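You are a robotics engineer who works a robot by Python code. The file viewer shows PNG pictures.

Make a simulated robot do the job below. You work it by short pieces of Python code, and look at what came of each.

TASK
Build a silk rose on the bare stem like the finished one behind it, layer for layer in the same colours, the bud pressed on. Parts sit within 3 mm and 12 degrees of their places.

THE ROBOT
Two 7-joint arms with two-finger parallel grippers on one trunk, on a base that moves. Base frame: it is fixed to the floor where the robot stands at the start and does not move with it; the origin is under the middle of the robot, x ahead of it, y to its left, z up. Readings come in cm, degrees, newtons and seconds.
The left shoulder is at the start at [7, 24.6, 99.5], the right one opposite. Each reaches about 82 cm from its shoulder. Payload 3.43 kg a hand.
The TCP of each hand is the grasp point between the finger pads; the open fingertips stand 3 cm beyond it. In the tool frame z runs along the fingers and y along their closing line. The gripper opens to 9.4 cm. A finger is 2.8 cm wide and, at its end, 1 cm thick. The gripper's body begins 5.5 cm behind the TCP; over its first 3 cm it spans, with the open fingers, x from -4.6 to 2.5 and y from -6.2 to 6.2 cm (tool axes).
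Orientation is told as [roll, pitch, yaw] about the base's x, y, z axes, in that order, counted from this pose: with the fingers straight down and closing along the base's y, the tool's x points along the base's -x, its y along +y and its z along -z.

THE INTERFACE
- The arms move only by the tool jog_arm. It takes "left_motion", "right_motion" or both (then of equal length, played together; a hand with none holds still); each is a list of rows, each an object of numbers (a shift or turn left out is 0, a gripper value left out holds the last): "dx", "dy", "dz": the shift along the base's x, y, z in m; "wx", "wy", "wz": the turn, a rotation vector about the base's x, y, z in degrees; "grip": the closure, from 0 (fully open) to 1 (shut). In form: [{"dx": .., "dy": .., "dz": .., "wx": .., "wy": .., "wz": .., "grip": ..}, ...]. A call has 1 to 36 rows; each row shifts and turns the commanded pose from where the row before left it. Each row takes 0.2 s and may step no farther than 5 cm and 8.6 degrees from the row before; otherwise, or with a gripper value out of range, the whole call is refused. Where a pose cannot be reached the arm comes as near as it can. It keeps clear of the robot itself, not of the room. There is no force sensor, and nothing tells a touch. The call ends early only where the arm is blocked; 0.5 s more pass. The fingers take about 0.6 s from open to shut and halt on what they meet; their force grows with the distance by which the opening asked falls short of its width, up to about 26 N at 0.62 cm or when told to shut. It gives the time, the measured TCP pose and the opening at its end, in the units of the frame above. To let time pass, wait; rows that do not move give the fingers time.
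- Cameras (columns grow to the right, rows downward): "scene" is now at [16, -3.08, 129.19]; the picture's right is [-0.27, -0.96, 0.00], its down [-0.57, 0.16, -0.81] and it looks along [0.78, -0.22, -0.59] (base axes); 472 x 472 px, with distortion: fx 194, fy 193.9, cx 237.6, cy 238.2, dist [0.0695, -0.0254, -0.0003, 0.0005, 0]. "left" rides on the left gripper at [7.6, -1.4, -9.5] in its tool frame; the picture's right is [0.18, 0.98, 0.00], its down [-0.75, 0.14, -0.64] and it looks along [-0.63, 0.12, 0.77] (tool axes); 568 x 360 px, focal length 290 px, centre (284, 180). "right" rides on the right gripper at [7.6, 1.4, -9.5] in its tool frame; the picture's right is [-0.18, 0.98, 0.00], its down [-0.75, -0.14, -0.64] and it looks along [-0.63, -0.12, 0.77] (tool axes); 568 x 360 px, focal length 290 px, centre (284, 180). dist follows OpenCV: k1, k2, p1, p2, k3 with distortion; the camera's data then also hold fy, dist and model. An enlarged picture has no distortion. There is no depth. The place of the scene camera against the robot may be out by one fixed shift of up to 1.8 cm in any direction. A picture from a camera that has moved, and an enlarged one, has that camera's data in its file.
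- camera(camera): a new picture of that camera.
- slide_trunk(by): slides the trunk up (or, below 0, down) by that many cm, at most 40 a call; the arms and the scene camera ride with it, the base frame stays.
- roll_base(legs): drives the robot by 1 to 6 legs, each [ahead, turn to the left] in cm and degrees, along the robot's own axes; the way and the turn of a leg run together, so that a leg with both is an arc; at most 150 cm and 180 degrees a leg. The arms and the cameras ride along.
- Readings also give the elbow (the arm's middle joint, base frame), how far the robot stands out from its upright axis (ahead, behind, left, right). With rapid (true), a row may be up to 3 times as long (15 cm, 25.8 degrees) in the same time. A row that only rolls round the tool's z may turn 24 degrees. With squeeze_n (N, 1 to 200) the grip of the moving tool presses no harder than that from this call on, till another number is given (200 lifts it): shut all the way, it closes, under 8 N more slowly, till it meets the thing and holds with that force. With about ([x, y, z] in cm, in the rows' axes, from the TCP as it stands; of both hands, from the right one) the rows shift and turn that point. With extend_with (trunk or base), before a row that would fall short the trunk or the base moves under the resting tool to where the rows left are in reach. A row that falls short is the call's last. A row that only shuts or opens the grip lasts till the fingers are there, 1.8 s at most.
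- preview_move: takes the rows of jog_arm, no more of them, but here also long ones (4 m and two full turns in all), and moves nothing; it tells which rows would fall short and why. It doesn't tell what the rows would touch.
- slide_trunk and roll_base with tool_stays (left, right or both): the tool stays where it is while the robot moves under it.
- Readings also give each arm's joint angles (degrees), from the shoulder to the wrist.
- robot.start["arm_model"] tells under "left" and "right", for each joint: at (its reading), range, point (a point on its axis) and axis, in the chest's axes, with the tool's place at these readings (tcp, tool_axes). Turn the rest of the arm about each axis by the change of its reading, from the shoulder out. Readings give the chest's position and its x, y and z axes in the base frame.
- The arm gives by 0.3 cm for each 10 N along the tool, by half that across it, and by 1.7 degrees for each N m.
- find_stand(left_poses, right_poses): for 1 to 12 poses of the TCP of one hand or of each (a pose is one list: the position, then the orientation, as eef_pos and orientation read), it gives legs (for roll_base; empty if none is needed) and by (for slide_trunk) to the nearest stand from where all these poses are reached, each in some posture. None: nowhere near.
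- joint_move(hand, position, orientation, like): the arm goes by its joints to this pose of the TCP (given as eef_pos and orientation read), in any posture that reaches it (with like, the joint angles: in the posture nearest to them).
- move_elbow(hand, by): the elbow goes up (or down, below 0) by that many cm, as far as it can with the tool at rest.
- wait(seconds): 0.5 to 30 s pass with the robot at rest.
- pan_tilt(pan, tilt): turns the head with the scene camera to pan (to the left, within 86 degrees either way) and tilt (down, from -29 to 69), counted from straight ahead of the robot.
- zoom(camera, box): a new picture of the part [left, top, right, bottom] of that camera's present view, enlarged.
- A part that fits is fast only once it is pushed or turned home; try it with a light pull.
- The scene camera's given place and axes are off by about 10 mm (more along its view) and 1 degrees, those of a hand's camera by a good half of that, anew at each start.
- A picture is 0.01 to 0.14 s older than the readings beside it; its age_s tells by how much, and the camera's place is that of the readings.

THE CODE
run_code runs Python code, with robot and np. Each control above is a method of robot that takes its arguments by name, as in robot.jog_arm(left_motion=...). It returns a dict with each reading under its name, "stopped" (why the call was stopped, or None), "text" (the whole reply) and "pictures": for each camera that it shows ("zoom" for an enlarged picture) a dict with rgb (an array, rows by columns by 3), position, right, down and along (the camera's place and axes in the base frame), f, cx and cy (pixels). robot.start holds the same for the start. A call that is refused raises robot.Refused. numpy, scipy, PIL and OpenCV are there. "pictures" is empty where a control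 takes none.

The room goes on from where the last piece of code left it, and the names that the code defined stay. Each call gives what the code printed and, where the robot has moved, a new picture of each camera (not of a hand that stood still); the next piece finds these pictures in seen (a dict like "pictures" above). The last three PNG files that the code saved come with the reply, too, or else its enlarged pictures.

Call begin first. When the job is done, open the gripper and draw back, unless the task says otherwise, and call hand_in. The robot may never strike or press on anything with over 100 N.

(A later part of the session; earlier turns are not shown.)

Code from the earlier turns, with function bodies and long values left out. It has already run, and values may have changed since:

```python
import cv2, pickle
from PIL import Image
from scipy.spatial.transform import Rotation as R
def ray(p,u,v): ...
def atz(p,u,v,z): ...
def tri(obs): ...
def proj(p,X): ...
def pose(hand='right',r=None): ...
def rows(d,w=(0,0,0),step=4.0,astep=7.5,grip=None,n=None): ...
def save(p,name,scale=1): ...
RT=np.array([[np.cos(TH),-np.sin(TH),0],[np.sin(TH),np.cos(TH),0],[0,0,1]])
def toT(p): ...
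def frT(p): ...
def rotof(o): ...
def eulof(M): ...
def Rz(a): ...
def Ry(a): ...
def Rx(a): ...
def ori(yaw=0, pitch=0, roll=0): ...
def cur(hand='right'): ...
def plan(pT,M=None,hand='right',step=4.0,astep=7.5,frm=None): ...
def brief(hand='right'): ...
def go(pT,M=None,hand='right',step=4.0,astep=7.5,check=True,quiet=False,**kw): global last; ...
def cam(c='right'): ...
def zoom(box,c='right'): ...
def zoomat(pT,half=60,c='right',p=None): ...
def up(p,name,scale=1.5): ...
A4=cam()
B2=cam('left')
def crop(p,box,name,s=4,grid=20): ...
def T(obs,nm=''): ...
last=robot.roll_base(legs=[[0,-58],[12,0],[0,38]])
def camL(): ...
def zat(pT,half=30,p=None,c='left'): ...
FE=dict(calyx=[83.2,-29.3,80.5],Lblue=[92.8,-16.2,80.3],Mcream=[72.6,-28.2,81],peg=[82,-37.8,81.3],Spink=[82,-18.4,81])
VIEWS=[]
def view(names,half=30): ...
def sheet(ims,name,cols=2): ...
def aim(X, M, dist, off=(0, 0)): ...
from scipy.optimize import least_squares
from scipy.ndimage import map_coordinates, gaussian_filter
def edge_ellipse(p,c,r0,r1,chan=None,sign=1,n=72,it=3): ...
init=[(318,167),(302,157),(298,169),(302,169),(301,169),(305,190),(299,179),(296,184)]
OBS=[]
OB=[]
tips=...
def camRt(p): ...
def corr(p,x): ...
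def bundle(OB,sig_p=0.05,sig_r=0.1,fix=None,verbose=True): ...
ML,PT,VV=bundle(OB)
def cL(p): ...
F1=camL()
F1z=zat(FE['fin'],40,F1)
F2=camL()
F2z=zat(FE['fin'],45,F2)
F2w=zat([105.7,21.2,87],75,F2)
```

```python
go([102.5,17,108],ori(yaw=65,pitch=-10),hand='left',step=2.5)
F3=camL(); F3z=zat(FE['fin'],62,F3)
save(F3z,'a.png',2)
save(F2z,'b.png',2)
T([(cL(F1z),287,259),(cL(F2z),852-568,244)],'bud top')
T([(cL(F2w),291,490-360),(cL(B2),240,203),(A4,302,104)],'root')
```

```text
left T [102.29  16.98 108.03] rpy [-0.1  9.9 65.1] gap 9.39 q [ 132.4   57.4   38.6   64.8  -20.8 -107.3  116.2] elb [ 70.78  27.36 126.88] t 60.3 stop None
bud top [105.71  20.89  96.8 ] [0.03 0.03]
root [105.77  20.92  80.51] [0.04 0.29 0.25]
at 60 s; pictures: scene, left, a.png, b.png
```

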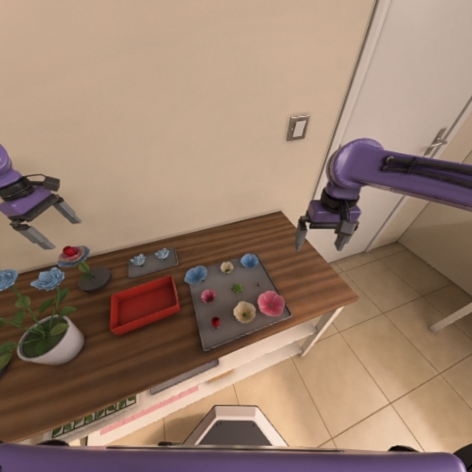

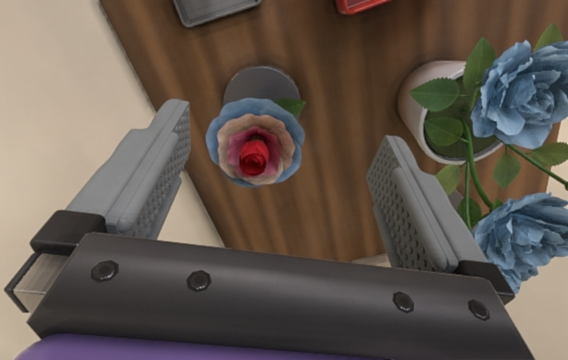

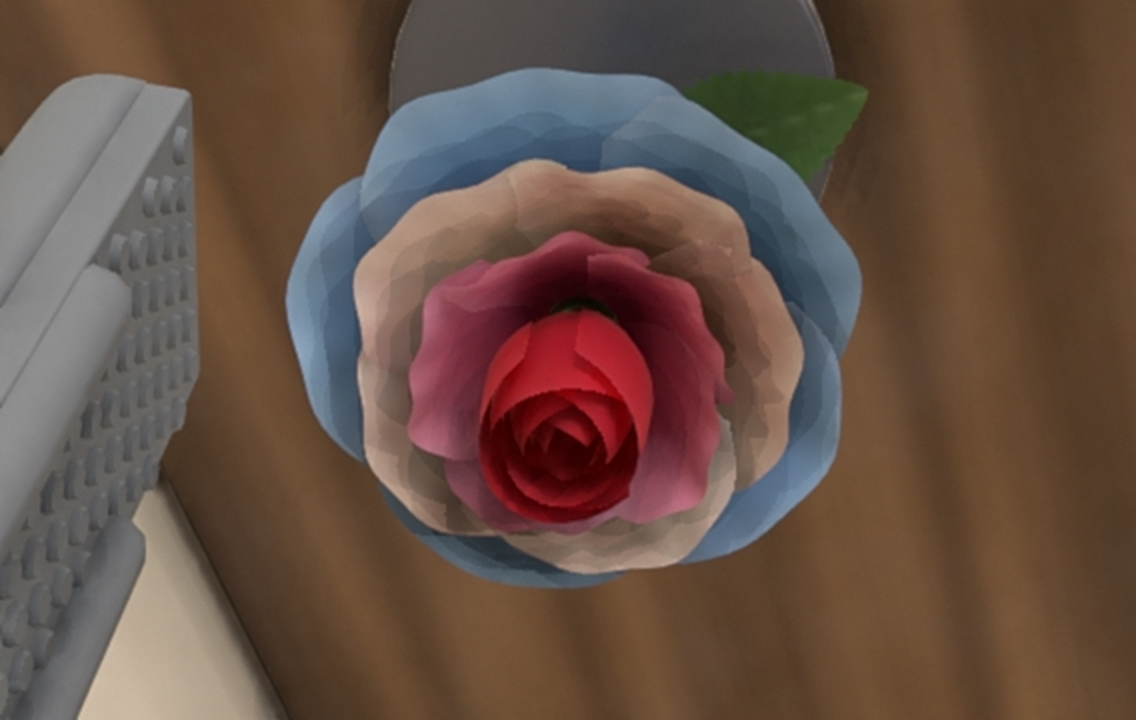

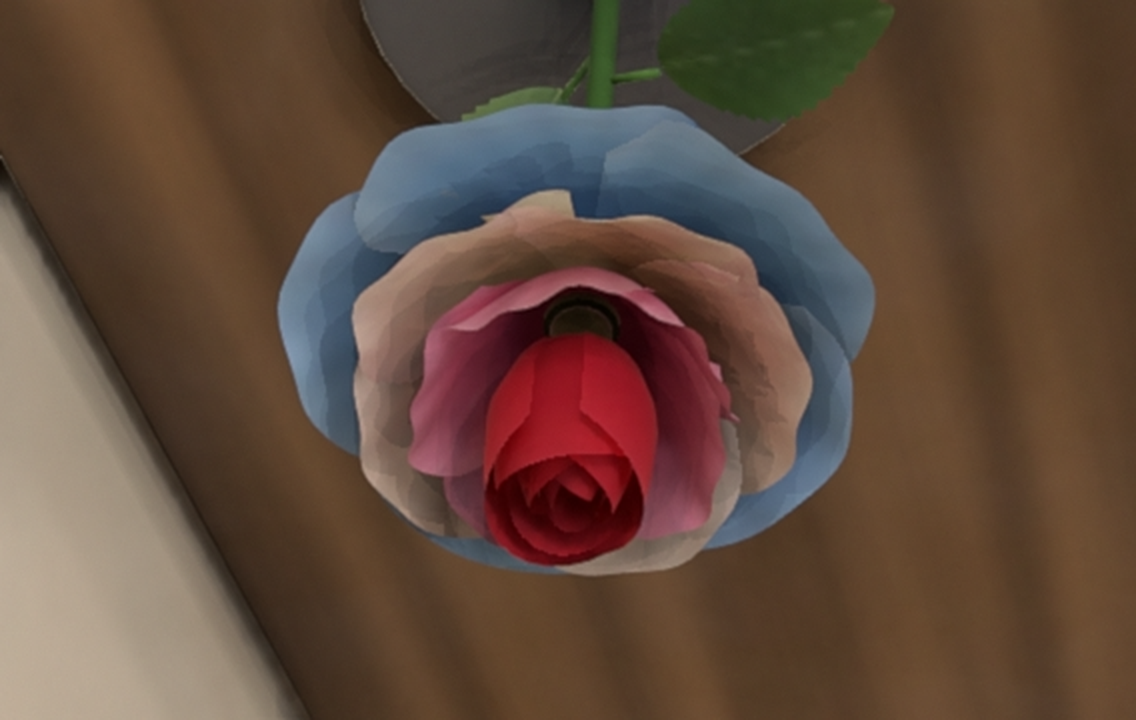

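```python
q=cL(F3z)
for nm,z,a,b in [('blue',93.3,(287,305),(861,290)),('cream',94.3,(357,370),(802,355)),('pink',95,(409,385),(730,398)),('bud',96,(479,415),(652,400))]:
    A_=atz(q,a[0]/2,a[1]/2,z);B_=atz(q,b[0]/2,b[1]/2,z);print(nm,np.linalg.norm(A_-B_))
go([98,12,114],ori(yaw=50),hand='left',step=3)
go([84,18,114],ori(yaw=25),hand='left',step=3)
for tgt in ([78,28,113],[78,44,108],[83,46,98]):
    print(robot.preview_move(left_motion=plan(tgt,ori(yaw=20),'left'))['text'])
```

```text
blue 9.318684364279456
cream 7.092810493893757
pink 5.0021598548592445
bud 2.621286523438179
left T [ 98.09  12.07 113.98] rpy [ 0.3  0.1 49.9] gap 9.39 q [ 144.2   56.8   39.4   81.   -26.2 -113.7  120.1] elb [ 68.67  28.03 130.2 ] t 61.4 stop None
left T [ 83.92  18.11 114.06] rpy [-0.2 -0.1 25.3] gap 9.39 q [ 159.3   94.4   49.6  115.2   -8.3 -162.1  143.2] elb [ 61.27  36.93 116.94] t 64.1 stop None
every row is in reach
every row is in reach
every row is in reach
at 64 s; pictures: scene, left
```

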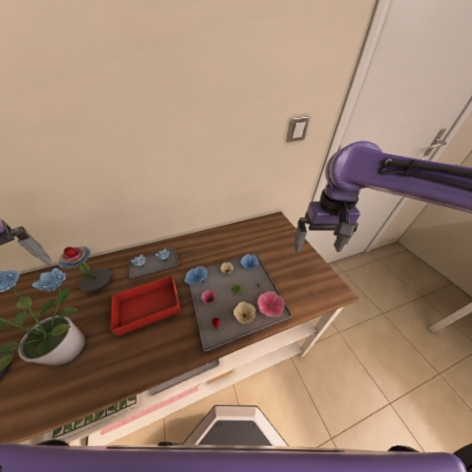

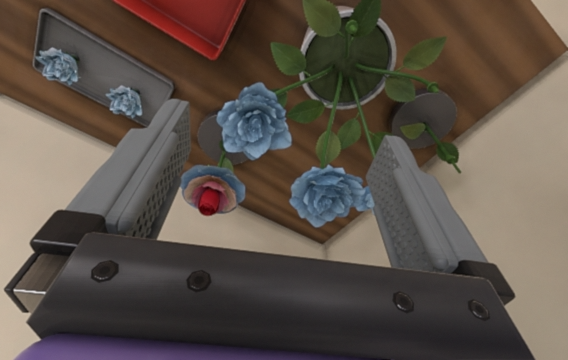

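```python
AM=robot.start['arm_model']
def fk(q,hand='left'):
    m=AM[hand];Rm=np.eye(3);t=np.zeros(3);pts=[]
    for i in range(7):
        a=np.array(m['axis'][i]);a=a/np.linalg.norm(a);p=np.array(m['point'][i])
        pts.append(Rm@p+t)
        Ri=R.from_rotvec(a*(q[i]-m['at'][i]),degrees=True).as_matrix()
        t=t+Rm@(p-Ri@p);Rm=Rm@Ri
    return Rm@np.array(m['tcp'])+t,Rm@np.array(m['tool_axes']).T,np.array(pts)
def chest(): return np.array(last['chest position']),np.array(last['chest axes'])
cp,ca=chest();print(ca)
p,M,pts=fk(last['left_joint angles'])
for CA in (ca,ca.T): print(toT(cp+CA@p))
CA=ca if np.linalg.norm(cp+ca@p-cur('left')[0])<2 else ca.T
def iks(pT,M,hand='left',base=None,n=60,seed=0):
    if base is None: cp,ca=chest(); C=ca if CA is not None and np.linalg.norm(cp+ca@fk(last['left_joint angles'])[0]-cur('left')[0])<2 else ca.T
    else: cp=frT(base[:3]); C=RT@Rz(base[3])
    pc=C.T@(frT(pT)-cp);Mc=C.T@M
    rg=np.array(AM[hand]['range']);rs=np.random.RandomState(seed);out=[]
    for k in range(n):
        q0=rs.uniform(rg[:,0],rg[:,1])
        def f(q):
            p,Mm,_=fk(q,hand);return np.r_[p-pc,20*R.from_matrix(Mm@Mc.T).as_rotvec()]
        s=least_squares(f,q0,bounds=(rg[:,0],rg[:,1]),max_nfev=40)
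        if s.cost<1e-3:
            pts=fk(s.x,hand)[2];out.append((s.x,toT(cp+C@pts[3]),toT(cp+C@pts[5]),np.min(np.minimum(s.x-rg[:,0],rg[:,1]-s.x))))
    out.sort(key=lambda o:-o[1][2]);return out
import time;t0=time.time()
for o in iks([83,46,97],ori(yaw=20),n=30): print(o[0].round(0),o[1].round(0),round(o[3]))
print(time.time()-t0)
```

```text
[[ 0.65 -0.76 -0.  ]
 [ 0.76  0.65 -0.  ]
 [ 0.    0.    1.  ]]
[ -1.06  34.8  114.12]
[ 83.88  17.99 114.11]
[  6. 128. 121.  88. -20. -63.  13.] [ 58.  33. 134.] 19
[ 24. 122. 118.  88. -34. -72.  25.] [ 54.  36. 131.] 25
[ 82. 115.  91.  88.  62. 102. 162.] [ 50.  39. 119.] 10
[ -56.   62. -110.   88.   31.  125.  148.] [ 51.  39. 111.] 10
[ 127.  118.   69.   88.  -62. -127.   57.] [ 51.  38. 110.] 29
[  64.   21. -101.   88. -116.  138.   65.] [ 76.  14. 107.] 26
[142. 121.  63.  88.  10. 139. 136.] [ 52.  37. 107.] 25
[ -33.   57. -118.   88.  -64. -143.   64.] [ 52.  37. 106.] 21
[  49.   25. -108.   88. -120.  163.   52.] [ 73.  17. 102.] 1
5.562947750091553
at 64 s; pictures: none, as the robot has not moved
```

```python
for base in ([34,-10.5,117.3,-20.4],[34,-10.5,125,-20.4],[34,-10.5,125,0]):
    print('base',base)
    for tg,yw in (([83.2,-29.1,82],-20),([70,15,104],0),([72,35,104],10),([83,46,98],20)):
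        L=iks(tg,ori(yaw=yw),base=base,n=22)
        L=[o for o in L if o[0][2]>0 and o[0][5]<0]
        print('  ',tg)
        for o in L[:4]: print('      ',o[0].round(0),o[1].round(0),round(o[3]))
```

```text
base [34, -10.5, 117.3, -20.4]
   [83.2, -29.1, 82]
       [  64.   10.  100.   70.  -84. -103.   92.] [ 74.   3. 105.] 33
       [  59.    9.  107.   70.  -88. -108.   92.] [ 73.   3. 103.] 32
   [70, 15, 104]
   [72, 35, 104]
       [ 50. 147. 113. 125. -39. -84.  35.] [ 40.  33. 133.] 0
       [  99.  136.   96.  125.  -40. -132.   68.] [ 40.  38. 115.] 11
       [ 107.  135.   93.  125.  -37. -140.   74.] [ 40.  37. 112.] 12
   [83, 46, 98]
       [ -1. 133. 122.  87. -11. -62.   8.] [ 59.  31. 135.] 14
       [  7. 129. 122.  87. -20. -66.  14.] [ 57.  33. 134.] 18
       [ 115.  116.   76.   87.  -59. -122.   55.] [ 51.  39. 112.] 31
       [ 140.  120.   66.   87.  -61. -140.   63.] [ 52.  37. 107.] 24
base [34, -10.5, 125, -20.4]
   [83.2, -29.1, 82]
   [70, 15, 104]
   [72, 35, 104]
       [  99.  138.   83.  126.  -59. -113.   56.] [ 39.  37. 122.] 9
       [ 121.  142.   75.  126.  -54. -138.   68.] [ 40.  35. 114.] 5
   [83, 46, 98]
       [ 37. 113. 107.  85. -46. -71.  29.] [ 54.  38. 133.] 34
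       [100. 114.  72.  85. -64. -97.  43.] [ 51.  39. 122.] 33
       [104. 114.  70.  85. -65. -99.  43.] [ 50.  39. 122.] 33
base [34, -10.5, 125, 0]
   [83.2, -29.1, 82]
   [70, 15, 104]
       [158.  47.  12. 136. -53. -61.  69.] [ 51.  35. 143.] 8
       [154.  56.  18. 136. -57. -71.  75.] [ 51.  38. 139.] 8
       [137.  71.  37. 136. -59. -89.  84.] [ 50.  41. 132.] 8
       [  92.   78.   84.  136.  -60. -105.   91.] [ 50.  42. 125.] 8
   [72, 35, 104]
       [ 21. 108. 147. 118. -55. -86.  53.] [ 41.  42. 133.] 0
   [83, 46, 98]
       [133.  52.   1.  74. -26. -63.  23.] [ 56.  37. 135.] 37
       [100.  76.  64.  74. -57. -89.  43.] [ 51.  42. 125.] 70
       [ 90.  77.  77.  74. -59. -92.  45.] [ 51.  42. 124.] 70
       [ 80.  77.  89.  74. -61. -95.  46.] [ 50.  42. 123.] 58
at 64 s; pictures: none, as the robot has not moved
```

```python
last=robot.slide_trunk(by=7.5,tool_stays='left'); brief('left')
def guard():
    e=toT(last['left_elbow']); assert e[1]<45.5 and e[2]>108, ('elbow',e)
for tg in ([82,26,113],[80,34,112],[79,41,109],[79,44,105]):
    go(tg,ori(yaw=20),hand='left',step=2.5); guard()
FE['tip']=[83.15,45.9,93]
G1=camL();G1z=zat(FE['tip'],40,G1);save(G1z,'a.png',1.5)
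```

```text
left T [ 83.92  18.06 114.02] rpy [-0.2  0.  25.3] gap 9.39 q [ 163.7  104.9   38.   120.5  -27.  -154.   134.1] elb [ 59.63  36.67 118.8 ] t 66.0 stop None
left T [ 82.    26.08 112.99] rpy [-0.2  0.  19.9] gap 9.39 q [ 142.2  114.7   62.2  119.1  -25.  -162.1  120.7] elb [ 54.19  37.81 116.61] t 67.6 stop None
left T [ 80.16  33.99 112.03] rpy [ 0.4  0.1 19.9] gap 9.39 q [ 129.4  120.5   75.6  113.8  -31.9 -157.9  102.3] elb [ 49.98  38.42 116.67] t 69.1 stop None
left T [ 78.86  40.95 109.09] rpy [-0.1 -0.1 19.8] gap 9.39 q [ 126.4  125.6   77.4  105.8  -46.6 -146.7   78.9] elb [ 47.68  37.77 116.02] t 70.5 stop None
left T [ 78.86  44.03 105.02] rpy [ 0.  -0.1 20.2] gap 9.39 q [ 130.7  127.9   71.8  100.   -58.3 -139.1   66.4] elb [ 47.45  37.21 114.38] t 71.8 stop None
at 72 s; pictures: scene, right, left, a.png
```

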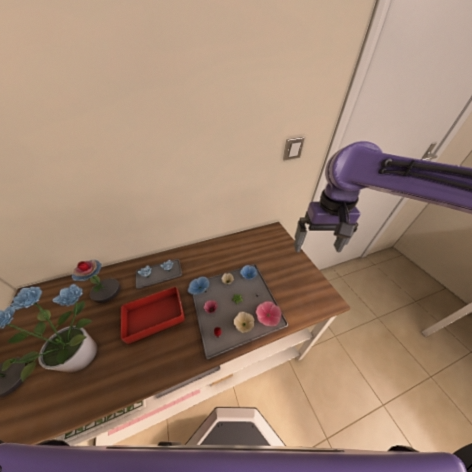

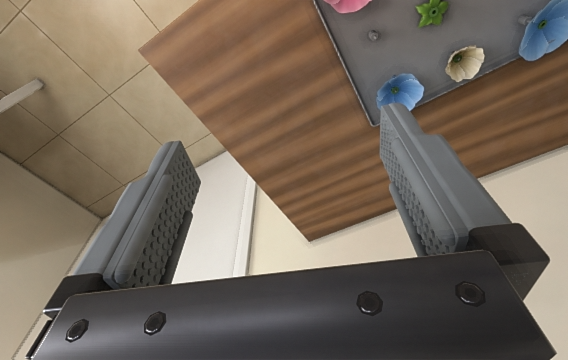

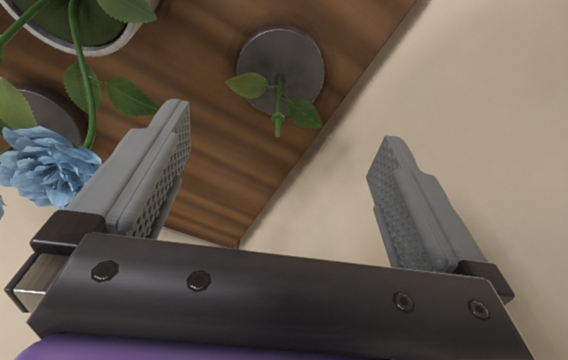

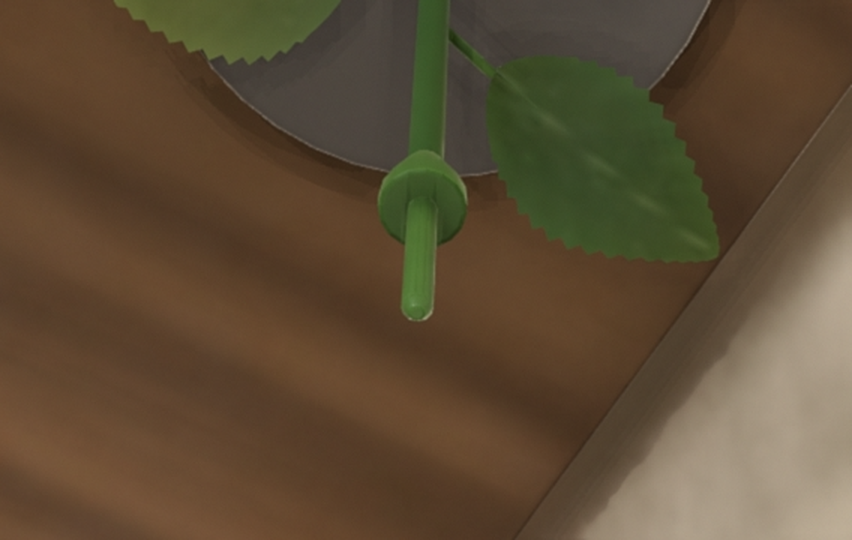

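```python
last=robot.move_elbow(hand='left',by=9); brief('left')
SV=[(G1,G1z)]
for tg,yw,pt in (([83,46,104],20,0),([83,46,99],20,0),([76,45,100],20,0),([78,46.5,102],0,0),([79,41,106],35,0)):
    go(tg,ori(yaw=yw,pitch=pt),hand='left',step=2.5); guard()
    g=camL(); SV.append((g,zat(FE['tip'],40,g)))
sheet([z for g,z in SV],'a.png')
```

```text
left T [ 78.87  44.02 105.02] rpy [-0.1 -0.1 20.3] gap 9.39 q [  96.9  123.6   85.1   99.9  -57.2 -111.6   53.5] elb [ 45.78  39.11 123.11] t 73.2 stop None
left T [ 83.    45.87 103.97] rpy [ 0.  0. 20.] gap 9.39 q [  98.2  114.8   82.1   88.1  -58.6 -108.7   48.7] elb [ 49.8   39.43 123.53] t 74.4 stop None
left T [82.84 46.04 98.92] rpy [ 0.  0. 20.] gap 9.39 q [ 98.8 114.4  73.9  86.7 -63.3 -98.2  43.3] elb [ 50.14  39.76 123.19] t 75.5 stop None
left T [ 76.26  45.09 100.1 ] rpy [ 0.  -0.1 20. ] gap 9.39 q [  95.8  128.1   78.9  101.3  -63.4 -101.6   45.7] elb [ 43.44  38.67 122.59] t 76.8 stop None
left T [ 78.06  46.62 101.85] rpy [-0.   0.1 -0. ] gap 9.39 q [  97.9  124.3   80.7   95.7  -60.9 -106.4   25.9] elb [ 45.19  39.16 122.45] t 78.1 stop None
left T [ 79.02  40.85 106.06] rpy [ 0.3 -0.2 34.9] gap 9.39 q [  87.1  124.1   91.9  106.1  -54.2 -108.3   72.1] elb [ 45.58  39.21 125.81] t 79.7 stop None
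at 80 s; pictures: scene, left, a.png
```

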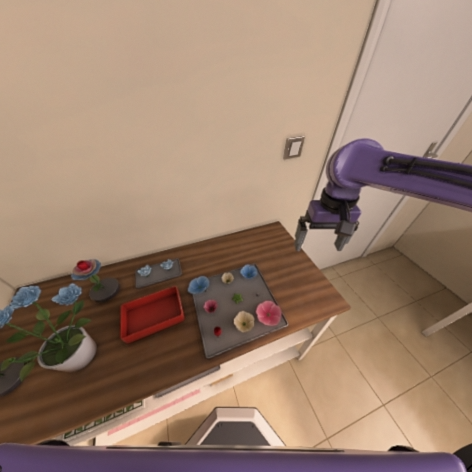

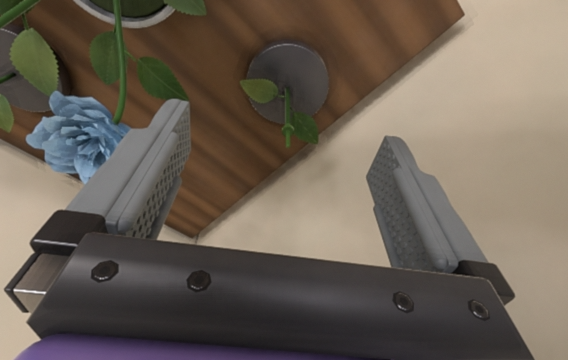

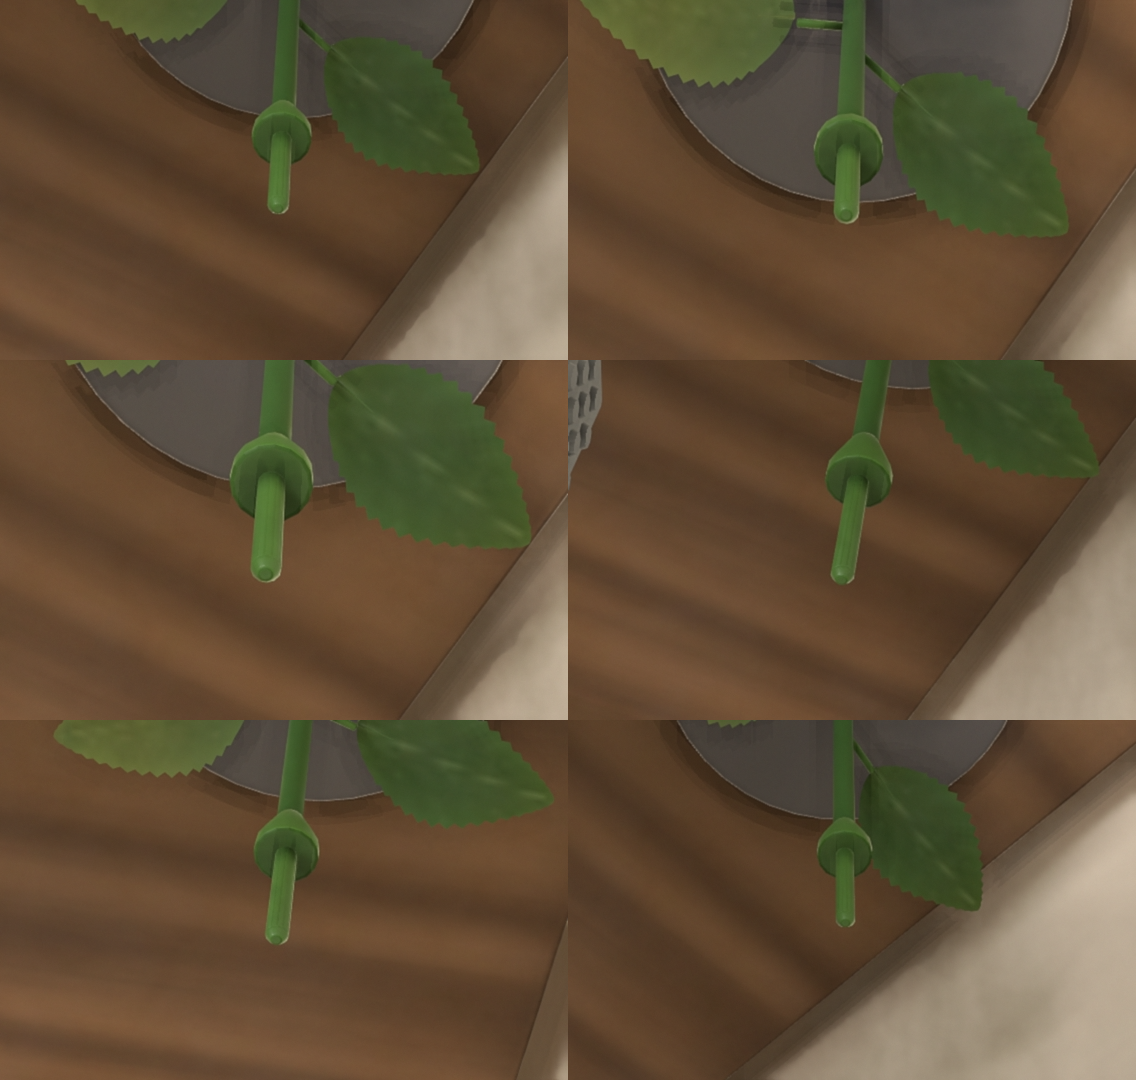

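```python
def patch(p,c,h=24,s=8,marks=()):
    x0,y0=int(round(c[0]))-h,int(round(c[1]))-h
    im=np.array(Image.fromarray(p['rgb']).crop((x0,y0,x0+2*h,y0+2*h)).resize((2*h*s,2*h*s),Image.BICUBIC))
    im=np.clip(im.astype(float)*1.5,0,255).astype(np.uint8)
    for m in [c]+list(marks):
        cv2.drawMarker(im,(int((m[0]-x0+.5)*s),int((m[1]-y0+.5)*s)),(255,0,0),cv2.MARKER_CROSS,14,1)
    return im
tipc=[(278,208),(278,214),(265,213),(274,218),(276,218),(277,202)]
colc=[(281.5,137),(280.5,153),(271,123),(291,122),(286,137),(276.5,136)]
sheet([patch(z,c) for (g,z),c in zip(SV,tipc)],'a.png',3)
sheet([patch(z,c,48,4) for (g,z),c in zip(SV,colc)],'b.png',3)
```

```text
at 80 s; pictures: a.png, b.png
```

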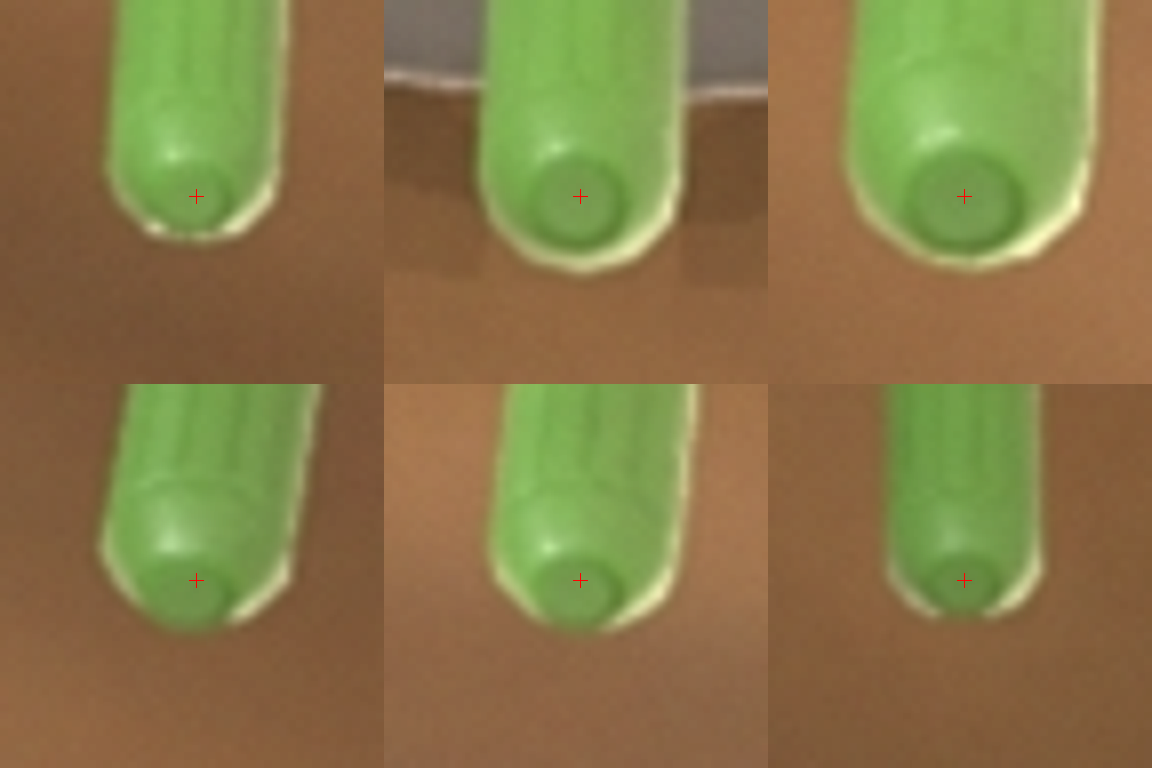

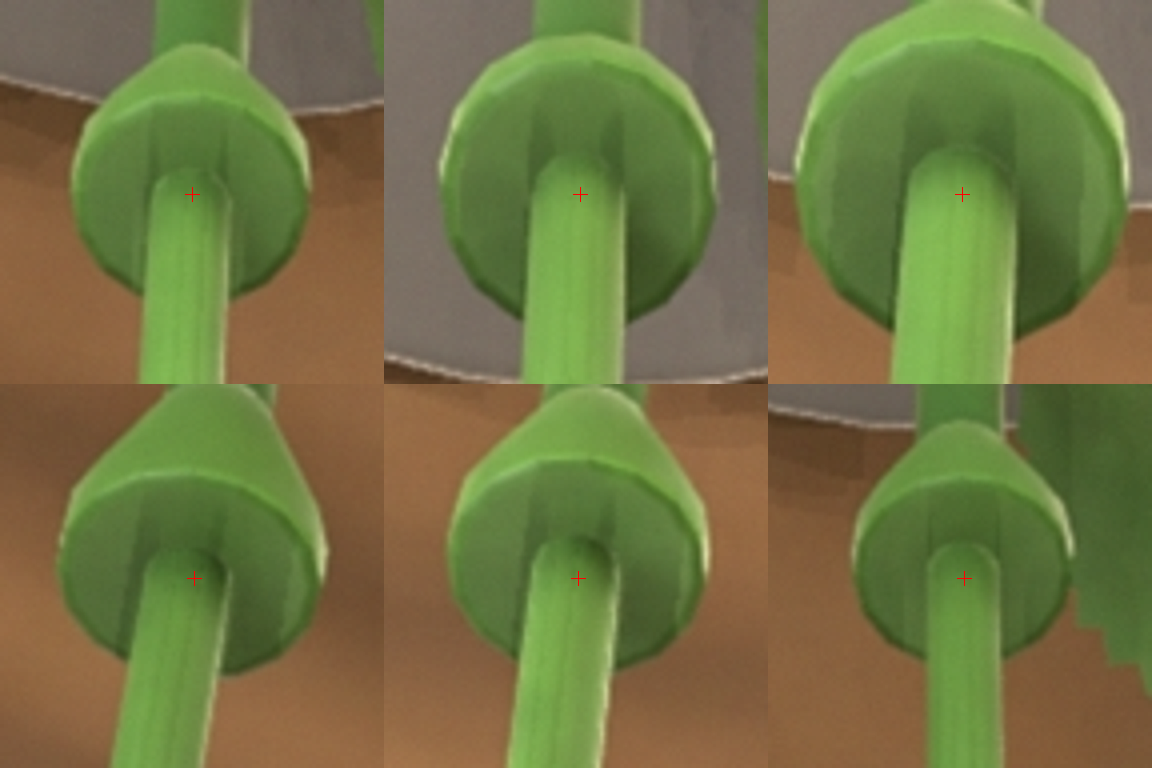

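```python
tipc=[(277.3,208.1),(277.7,214.6),(265.1,213.4),(272.9,219.8),(275.6,219.6),(277,202.6)]
colc=[(281.2,138.5),(280,153.5),(271,123.5),(290.2,120.7),(286,134.3),(276.3,134.3)]
leafL=[(478,173),(1066-568,233),(529,185),(1100-568,472-360),(553,800-720),(979-568,910-720)]
for i,((g,z),a,b,c) in enumerate(zip(SV,tipc,colc,leafL)):
    OB+= [('tip','s%d'%i,z,np.array(a)),('collar','s%d'%i,z,np.array(b)),('leafL','s%d'%i,z,np.array(c,float))]
ML,PT,VV=bundle(OB)
for k in VV: print(k,VV[k])
def toolray(p,u,v,m=None):
    o,d=ray(corr(p,ML if m is None else m),u,v)
    return p['R'].T@(o-p['tcp']),p['R'].T@d
g=SV[-1][0]
print('cam in tool',toolray(g,284,180))
za=zoom([140,80,235,140],'left');zb=zoom([340,125,435,185],'left');zc=zoom([140,130,235,190],'left')
sheet([za,zb,zc],'a.png')
```

```text
mount [ 0.39 -0.52 -0.15  0.05  0.05 -0.19] sd [0.15 0.25 0.31 0.12 0.13 0.19]
view rms [0.05 0.04 0.03 0.02 0.04 0.02] px rms 0.519881264691936
Lblue [ 93.03 -15.85  79.5 ] [0.14 0.11 0.16]
Spink [ 81.64 -18.03  80.68] [0.09 0.09 0.15]
calyx [ 83.21 -29.14  79.58] [0.06 0.06 0.15]
collar [83.34 45.65 91.03] [0.11 0.07 0.24]
leafL [83.9  51.41 86.25] [0.14 0.08 0.3 ]
peg [ 81.8  -37.54  80.64] [0.08 0.08 0.16]
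tA [ 81.45 -30.98  78.67] [0.06 0.06 0.15]
tB [ 80.93 -28.01  78.63] [0.06 0.06 0.15]
tC [ 83.48 -26.77  78.65] [0.06 0.06 0.15]
tD [ 85.61 -28.53  78.85] [0.06 0.06 0.15]
tE [ 84.46 -31.36  78.63] [0.06 0.06 0.16]
tip [83.34 45.65 93.73] [0.11 0.07 0.23]
0 [ 0.02 -0.05 -0.05 -0.03 -0.01 -0.01]
1 [-0.09  0.03  0.02  0.02  0.06  0.01]
2 [-0.01  0.01 -0.05 -0.01  0.01 -0.03]
3 [ 0.04 -0.04 -0.02 -0.02 -0.02  0.01]
4 [-0.04  0.04  0.01  0.03  0.02  0.02]
5 [ 0.09 -0.05  0.01 -0.03 -0.12 -0.02]
6 [-0.04  0.03  0.01  0.02  0.02  0.05]
7 [ 0.03  0.03  0.06  0.03  0.   -0.02]
s0 [-0.   -0.   -0.03 -0.01  0.02  0.  ]
s1 [ 0.06 -0.04 -0.02 -0.04 -0.03 -0.01]
s2 [-0.03  0.02 -0.01  0.03  0.04  0.02]
s3 [ 0.03 -0.05  0.02 -0.01 -0.04  0.02]
s4 [ 0.01  0.03  0.03 -0.01 -0.01 -0.02]
s5 [-0.06  0.03  0.    0.02  0.03  0.  ]
cam in tool (array([ 7.87, -1.38, -9.74]), array([-0.63,  0.11,  0.77]))
at 80 s; pictures: a.png
```

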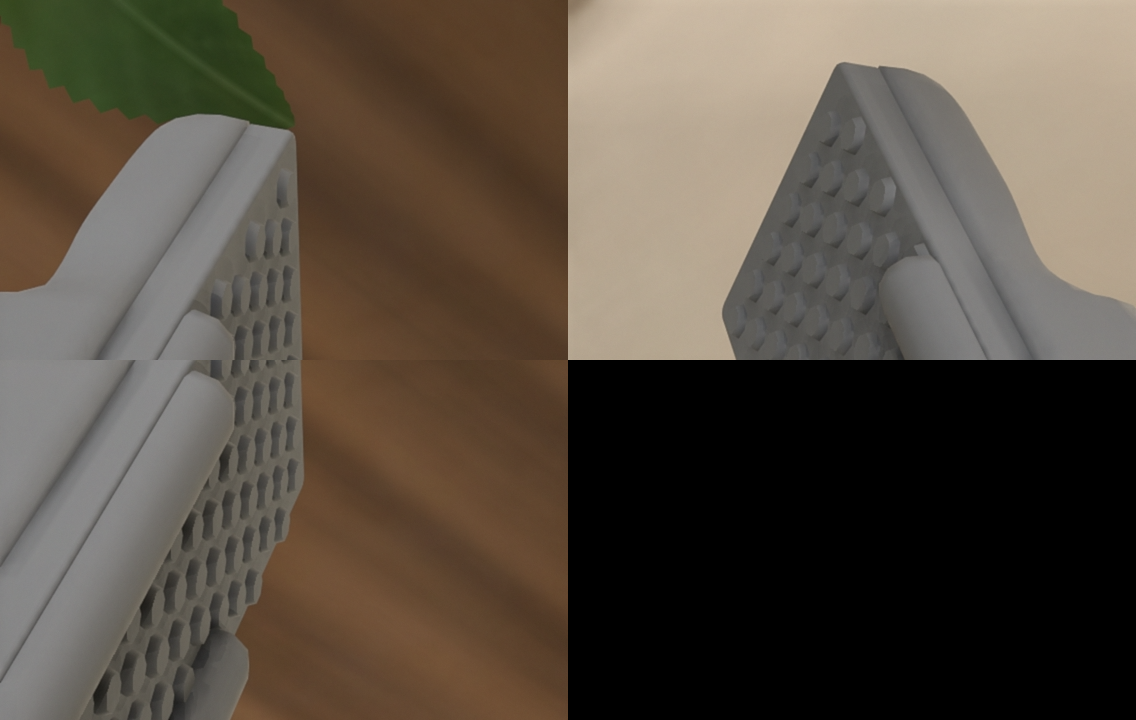

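```python
for p,uv,y in ((za,(296,130),-4.72),(zc,(304,128),-4.72),(zb,(271,61),4.72),(zb,(153,314),4.72)):
    o,d=toolray(p,*uv); print(o+d*(y-o[1])/d[1], o+d*(3-o[2])/d[2])
ROUTE=[([79,41,110],20),([80,33,112],20),([82,24,113],15),([83,12,113],5),([82,0,110],-5)]
for tg,yw in ROUTE:
    go(tg,ori(yaw=yw),hand='left',step=3); guard()
go([82,-15,102],ori(yaw=-15),hand='left',step=3)
print(last['chest position'])
```

```text
[ 1.54 -4.72  2.69] [ 1.38 -4.8   3.  ]
[-1.23 -4.72  2.69] [-1.45 -4.8   3.  ]
[1.53 4.72 2.68] [1.37 4.88 3.  ]
[-1.19  4.72  2.68] [-1.42  4.88  3.  ]
left T [ 78.86  40.89 109.98] rpy [-0.1  0.2 20.1] gap 9.39 q [  88.4  123.4   97.6  104.7  -47.4 -118.3   61.9] elb [ 45.5   39.27 125.46] t 80.7 stop None
left T [ 79.98  33.04 112.04] rpy [-0.   0.2 20.2] gap 9.39 q [  83.1  120.1  104.8  114.7  -42.4 -119.5   76.5] elb [ 47.39  39.45 126.91] t 81.8 stop None
left T [ 82.03  24.15 113.1 ] rpy [ 0.  -0.2 14.8] gap 9.39 q [  79.6  110.2  111.   120.6  -39.7 -121.    88.4] elb [ 52.7   39.25 126.92] t 83.2 stop None
left T [ 82.96  11.96 112.99] rpy [0.2 0.2 4.8] gap 9.39 q [  78.6   91.6  114.1  124.6  -38.3 -125.2  103. ] elb [ 61.47  36.55 125.51] t 84.8 stop None
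left T [ 82.18   0.08 109.76] rpy [-0.2  0.2 -5. ] gap 9.39 q [  76.    70.4  111.9  124.   -45.6 -123.9  111.4] elb [ 70.1   30.86 123.21] t 87.2 stop None
left T [ 81.88 -15.   102.24] rpy [ -0.2  -0.2 -14.9] gap 9.39 q [  71.9   40.5  104.7  108.5  -61.9 -119.1  111.4] elb [ 76.78  17.89 117.84] t 89.1 stop None
[25.0, -25.37, 124.68]
at 89 s; pictures: scene, left
```

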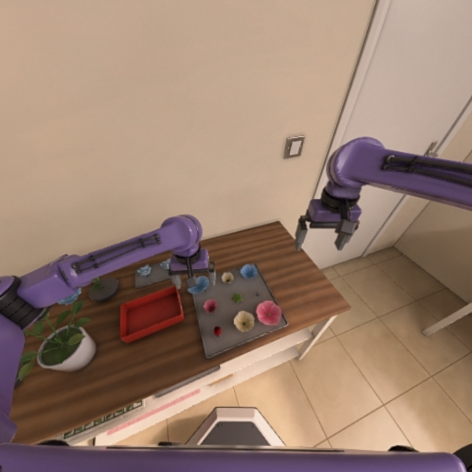

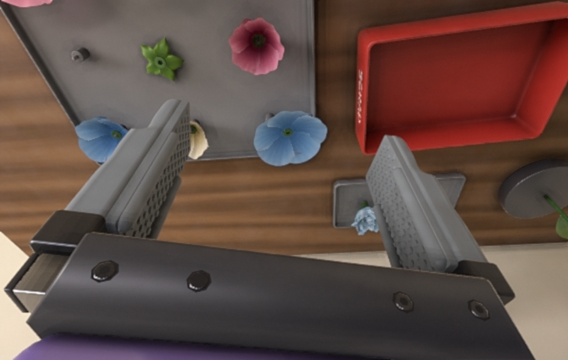

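```python
last=robot.move_elbow(hand='left',by=14); brief('left'); brief('right')
for tg,yw,pt in (([72,-52,104],20,15),([74,-54,95],50,30),([77,-52,87.5],72,42)):
    go(tg,ori(yaw=yw,pitch=pt),hand='right',step=3)
O1=cam('right'); O1z=zoomat(PT['calyx'],30,'right',O1); up(O1z,'a.png')
```

```text
left T [ 81.92 -14.96 102.27] rpy [ -0.1  -0.4 -15. ] gap 9.39 q [110.3  36.9  61.8 108.6 -55.5 -83.2  95.3] elb [ 76.91  16.33 132.49] t 90.8 stop None
right T [ 72.07 -47.54 117.21] rpy [ -0.1   0.  -20. ] gap 9.42 q [ 131.6   47.9   58.3  104.   -31.8 -103.    79.1] elb [ 41.04 -60.43 137.62] t 90.8 stop None
right T [ 71.81 -52.14 103.98] rpy [  0.1 -15.1  20. ] gap 9.42 q [111.4  66.2  61.8 113.1 -65.4 -75.2  25.1] elb [ 36.27 -64.65 128.42] t 92.7 stop None
right T [ 74.26 -53.98  94.81] rpy [ -0.1 -30.2  49.8] gap 9.42 q [ 91.   65.3  67.3  96.9 -52.9 -54.4 -37.6] elb [ 37.28 -64.59 123.72] t 94.3 stop None
right T [ 76.95 -52.1   87.71] rpy [ -0.  -42.   72.2] gap 9.42 q [ 72.7  49.6  77.1  69.  -24.3 -67.2 -79.1] elb [ 43.73 -61.6  117.45] t 95.7 stop None
at 96 s; pictures: scene, right, a.png
```

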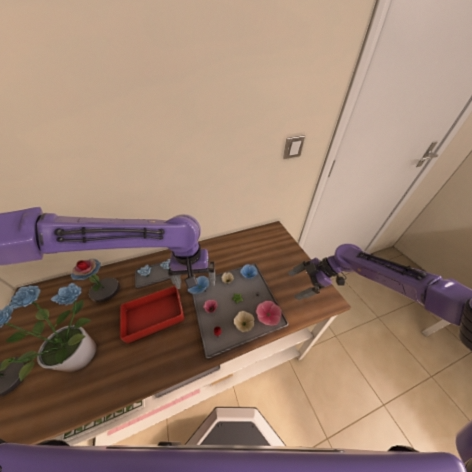

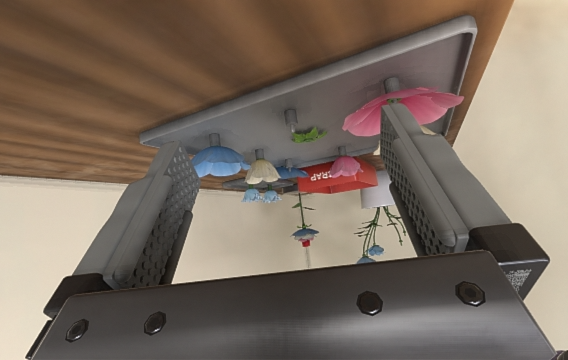

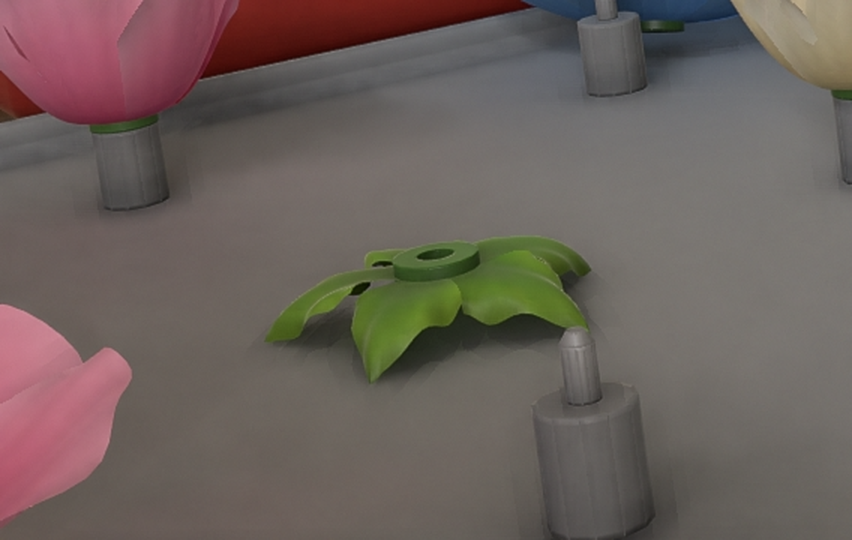

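```python
def grip(g,hand='left',n=1,**kw):
    global last
    last=robot.jog_arm(**{hand+'_motion':[{'grip':float(g)}]*n},**kw); print('gap',last[hand+'_finger_gap'],last['stopped'])
def fine(pT,M=None,hand='left',tol=0.06,it=2,step=1.0):
    go(pT,M,hand,step=step,quiet=True)
    for _ in range(it):
        if np.linalg.norm(toT(cur(hand)[0])-pT)<tol: break
        go(pT,M,hand,step=step,quiet=True,check=False)
    brief(hand)
c=PT['calyx']+0.15*np.array([0.12,0.99,0])
go([c[0],c[1],92],ori(yaw=-7),hand='left',step=3); guard()
grip(0.36)
go([c[0],c[1],83.0],ori(yaw=-7),hand='left',step=2); guard()
g=camL(); gz=zat(PT['calyx'],85,g)
O1=cam('right'); O1z=zoomat(PT['calyx']+[0,0,0.5],32,'right',O1); up(O1z,'a.png'); save(gz,'b.png',1.5)
```

```text
left T [ 83.04 -29.22  91.81] rpy [ 0.1 -0.1 -6.9] gap 9.39 q [ 93.7   5.9  60.8  73.  -56.  -75.4  97.9] elb [ 76.95   0.53 124.93] t 97.6 stop None
gap 6.01 None
left T [ 83.4  -28.95  82.93] rpy [ 0.1  0.  -6.9] gap 6.01 q [ 81.6   1.3  57.7  60.8 -62.5 -67.8  91.4] elb [ 75.43  -1.3  119.65] t 99.7 stop None
at 100 s; pictures: scene, left, a.png, b.png
```

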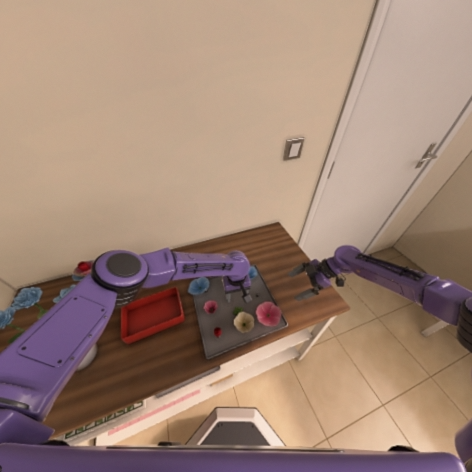

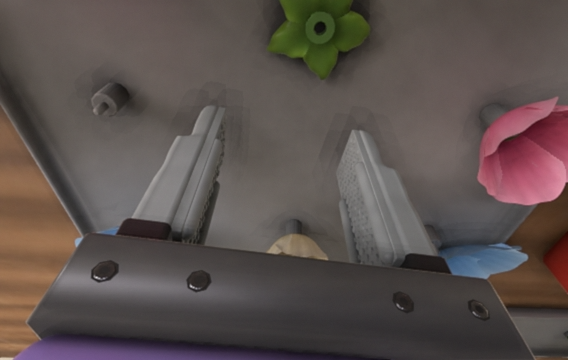

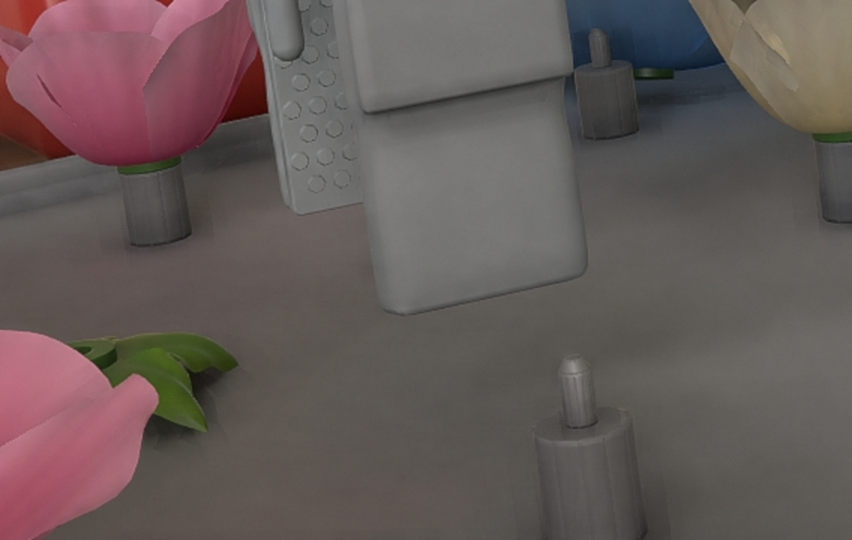

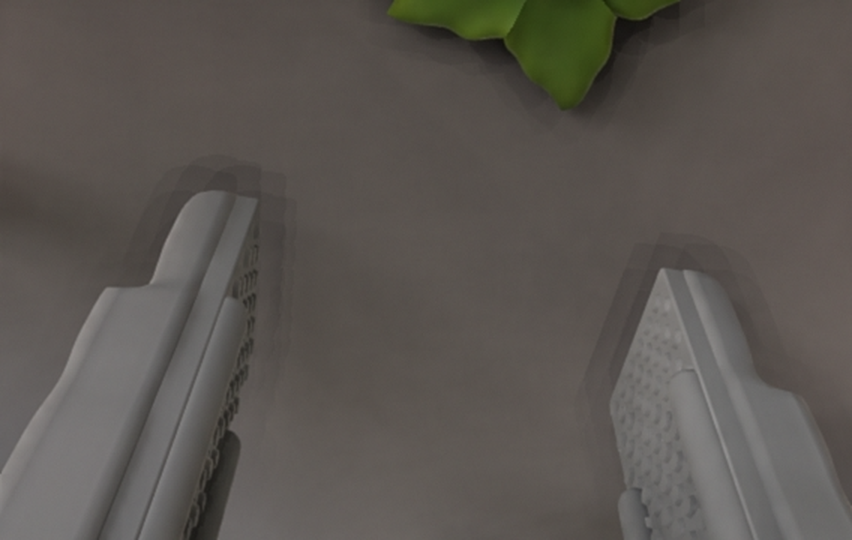

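```python
g0=camL(); print(toT(atz(cL(g0),320,27,79.58)))
go([80,-29,90],ori(yaw=-7),hand='left',step=2); guard()
g=camL(); c0=toT(atz(cL(g0),320,27,79.58)); gz=zat(c0,50,g)
last=robot.wait(seconds=2)
g2=camL(); gz2=zat(c0,50,g2)
sz=zoom([190,255,300,365],'scene')
sheet([gz,gz2],'a.png'); save(sz,'b.png',1.5)
```

```text
[ 78.13 -27.76  79.58]
left T [ 79.98 -28.85  90.22] rpy [ 0.  -0.2 -6.9] gap 6.01 q [ 93.6   5.5  58.2  78.3 -59.5 -70.7 102. ] elb [ 76.56   0.47 125.18] t 101.2 stop None
at 103 s; pictures: scene, left, a.png, b.png
```

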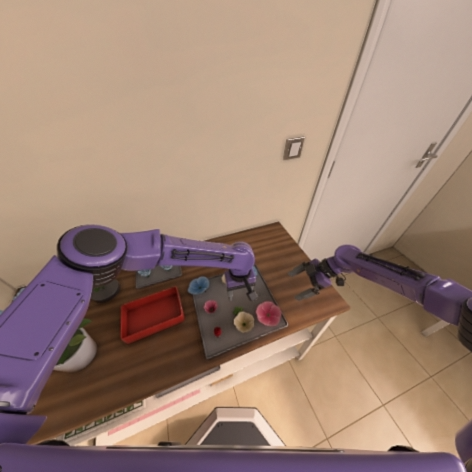

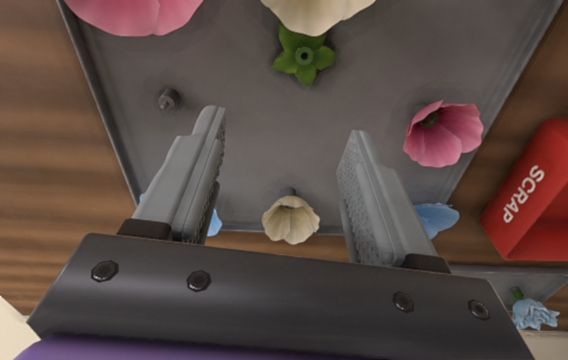

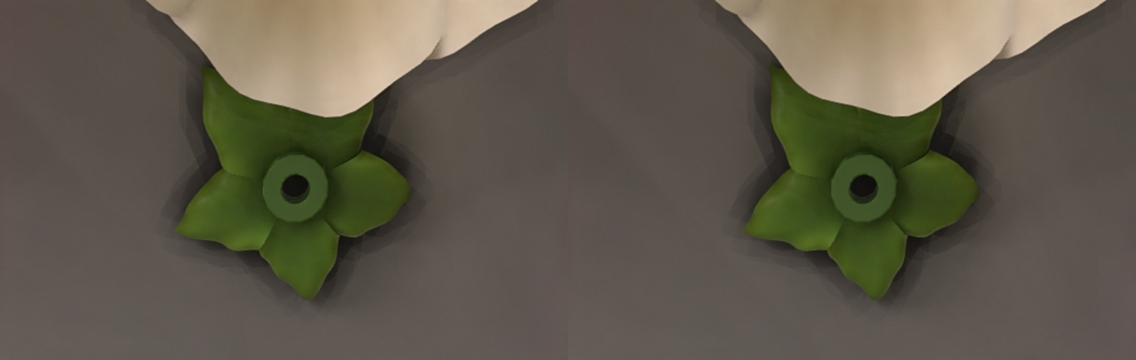

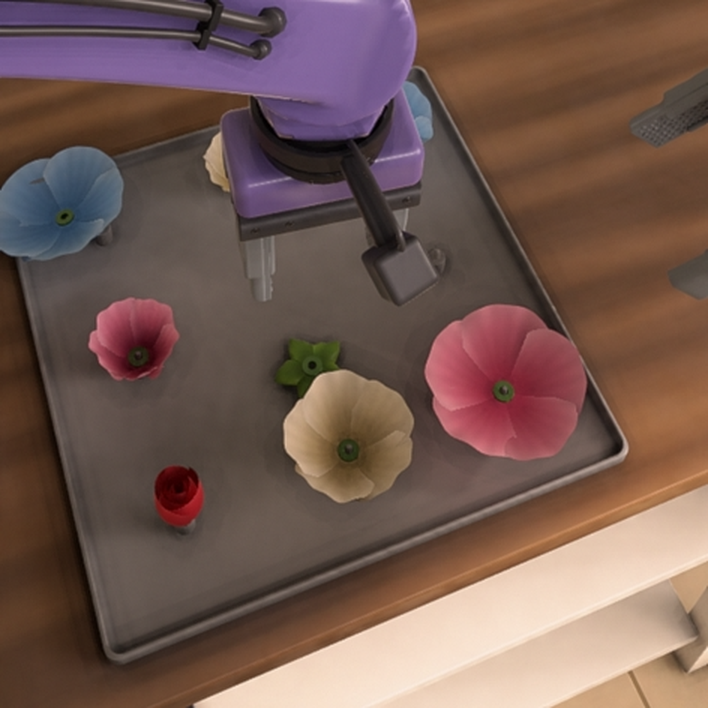

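```python
cc,wh,ang,_=edge_ellipse(gz2,(295,187),6,22); hub=toT(atz(cL(gz2),*cc,79.58)); print(cc,hub)
for uv in [(178,230),(311,298),(411,191),(205,69)]:
    X=toT(atz(cL(gz2),*uv,78.66)); d=X-hub; print(X,np.hypot(*d[:2]),np.degrees(np.arctan2(d[1],d[0])),np.degrees(np.arctan2(d[1],d[0]))%72)
```

```text
[295.15 188.74] [ 78.1  -27.69  79.58]
[ 79.31 -29.89  78.66] 2.509797864231794 -61.16686758944641 10.833132410553588
[ 80.54 -27.05  78.66] 2.5136328677797324 14.653539426411225 14.653539426411225
[ 78.27 -25.34  78.66] 2.351537823790629 86.01172018065702 14.011720180657022
[ 76.38 -29.49  78.66] 2.4964610802232645 -133.70862756624064 10.291372433759364
at 103 s; pictures: none, as the robot has not moved
```

```python
c=hub+0.15*np.array([0.12,0.99,0])
go([c[0]+0.3,c[1],87.5],ori(yaw=-6.5),hand='left',step=2)
g=camL(); save(zat(hub,60,g),'c.png')
fine(np.array([c[0],c[1],82.6]),ori(yaw=-6.5))
g=camL(); gz=zat(hub,75,g)
O1=cam('right'); O1z=zoomat(hub+[0,0,0.5],32,'right',O1); up(O1z,'a.png'); save(gz,'b.png',1.5)
```

```text
left T [ 78.36 -27.77  87.51] rpy [-0.  -0.1 -6.9] gap 6.01 q [ 92.6   6.3  56.1  81.9 -63.4 -67.2 104.3] elb [ 76.69   1.27 124.27] t 104.1 stop None
left T [ 78.24 -27.45  82.82] rpy [-0.4  0.2 -6.9] gap 6.01 q [ 87.1   4.4  54.1  77.1 -67.  -63.  102.2] elb [ 76.4    0.18 121.19] t 106.8 stop None
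at 107 s; pictures: scene, left, c.png, a.png, b.png
```

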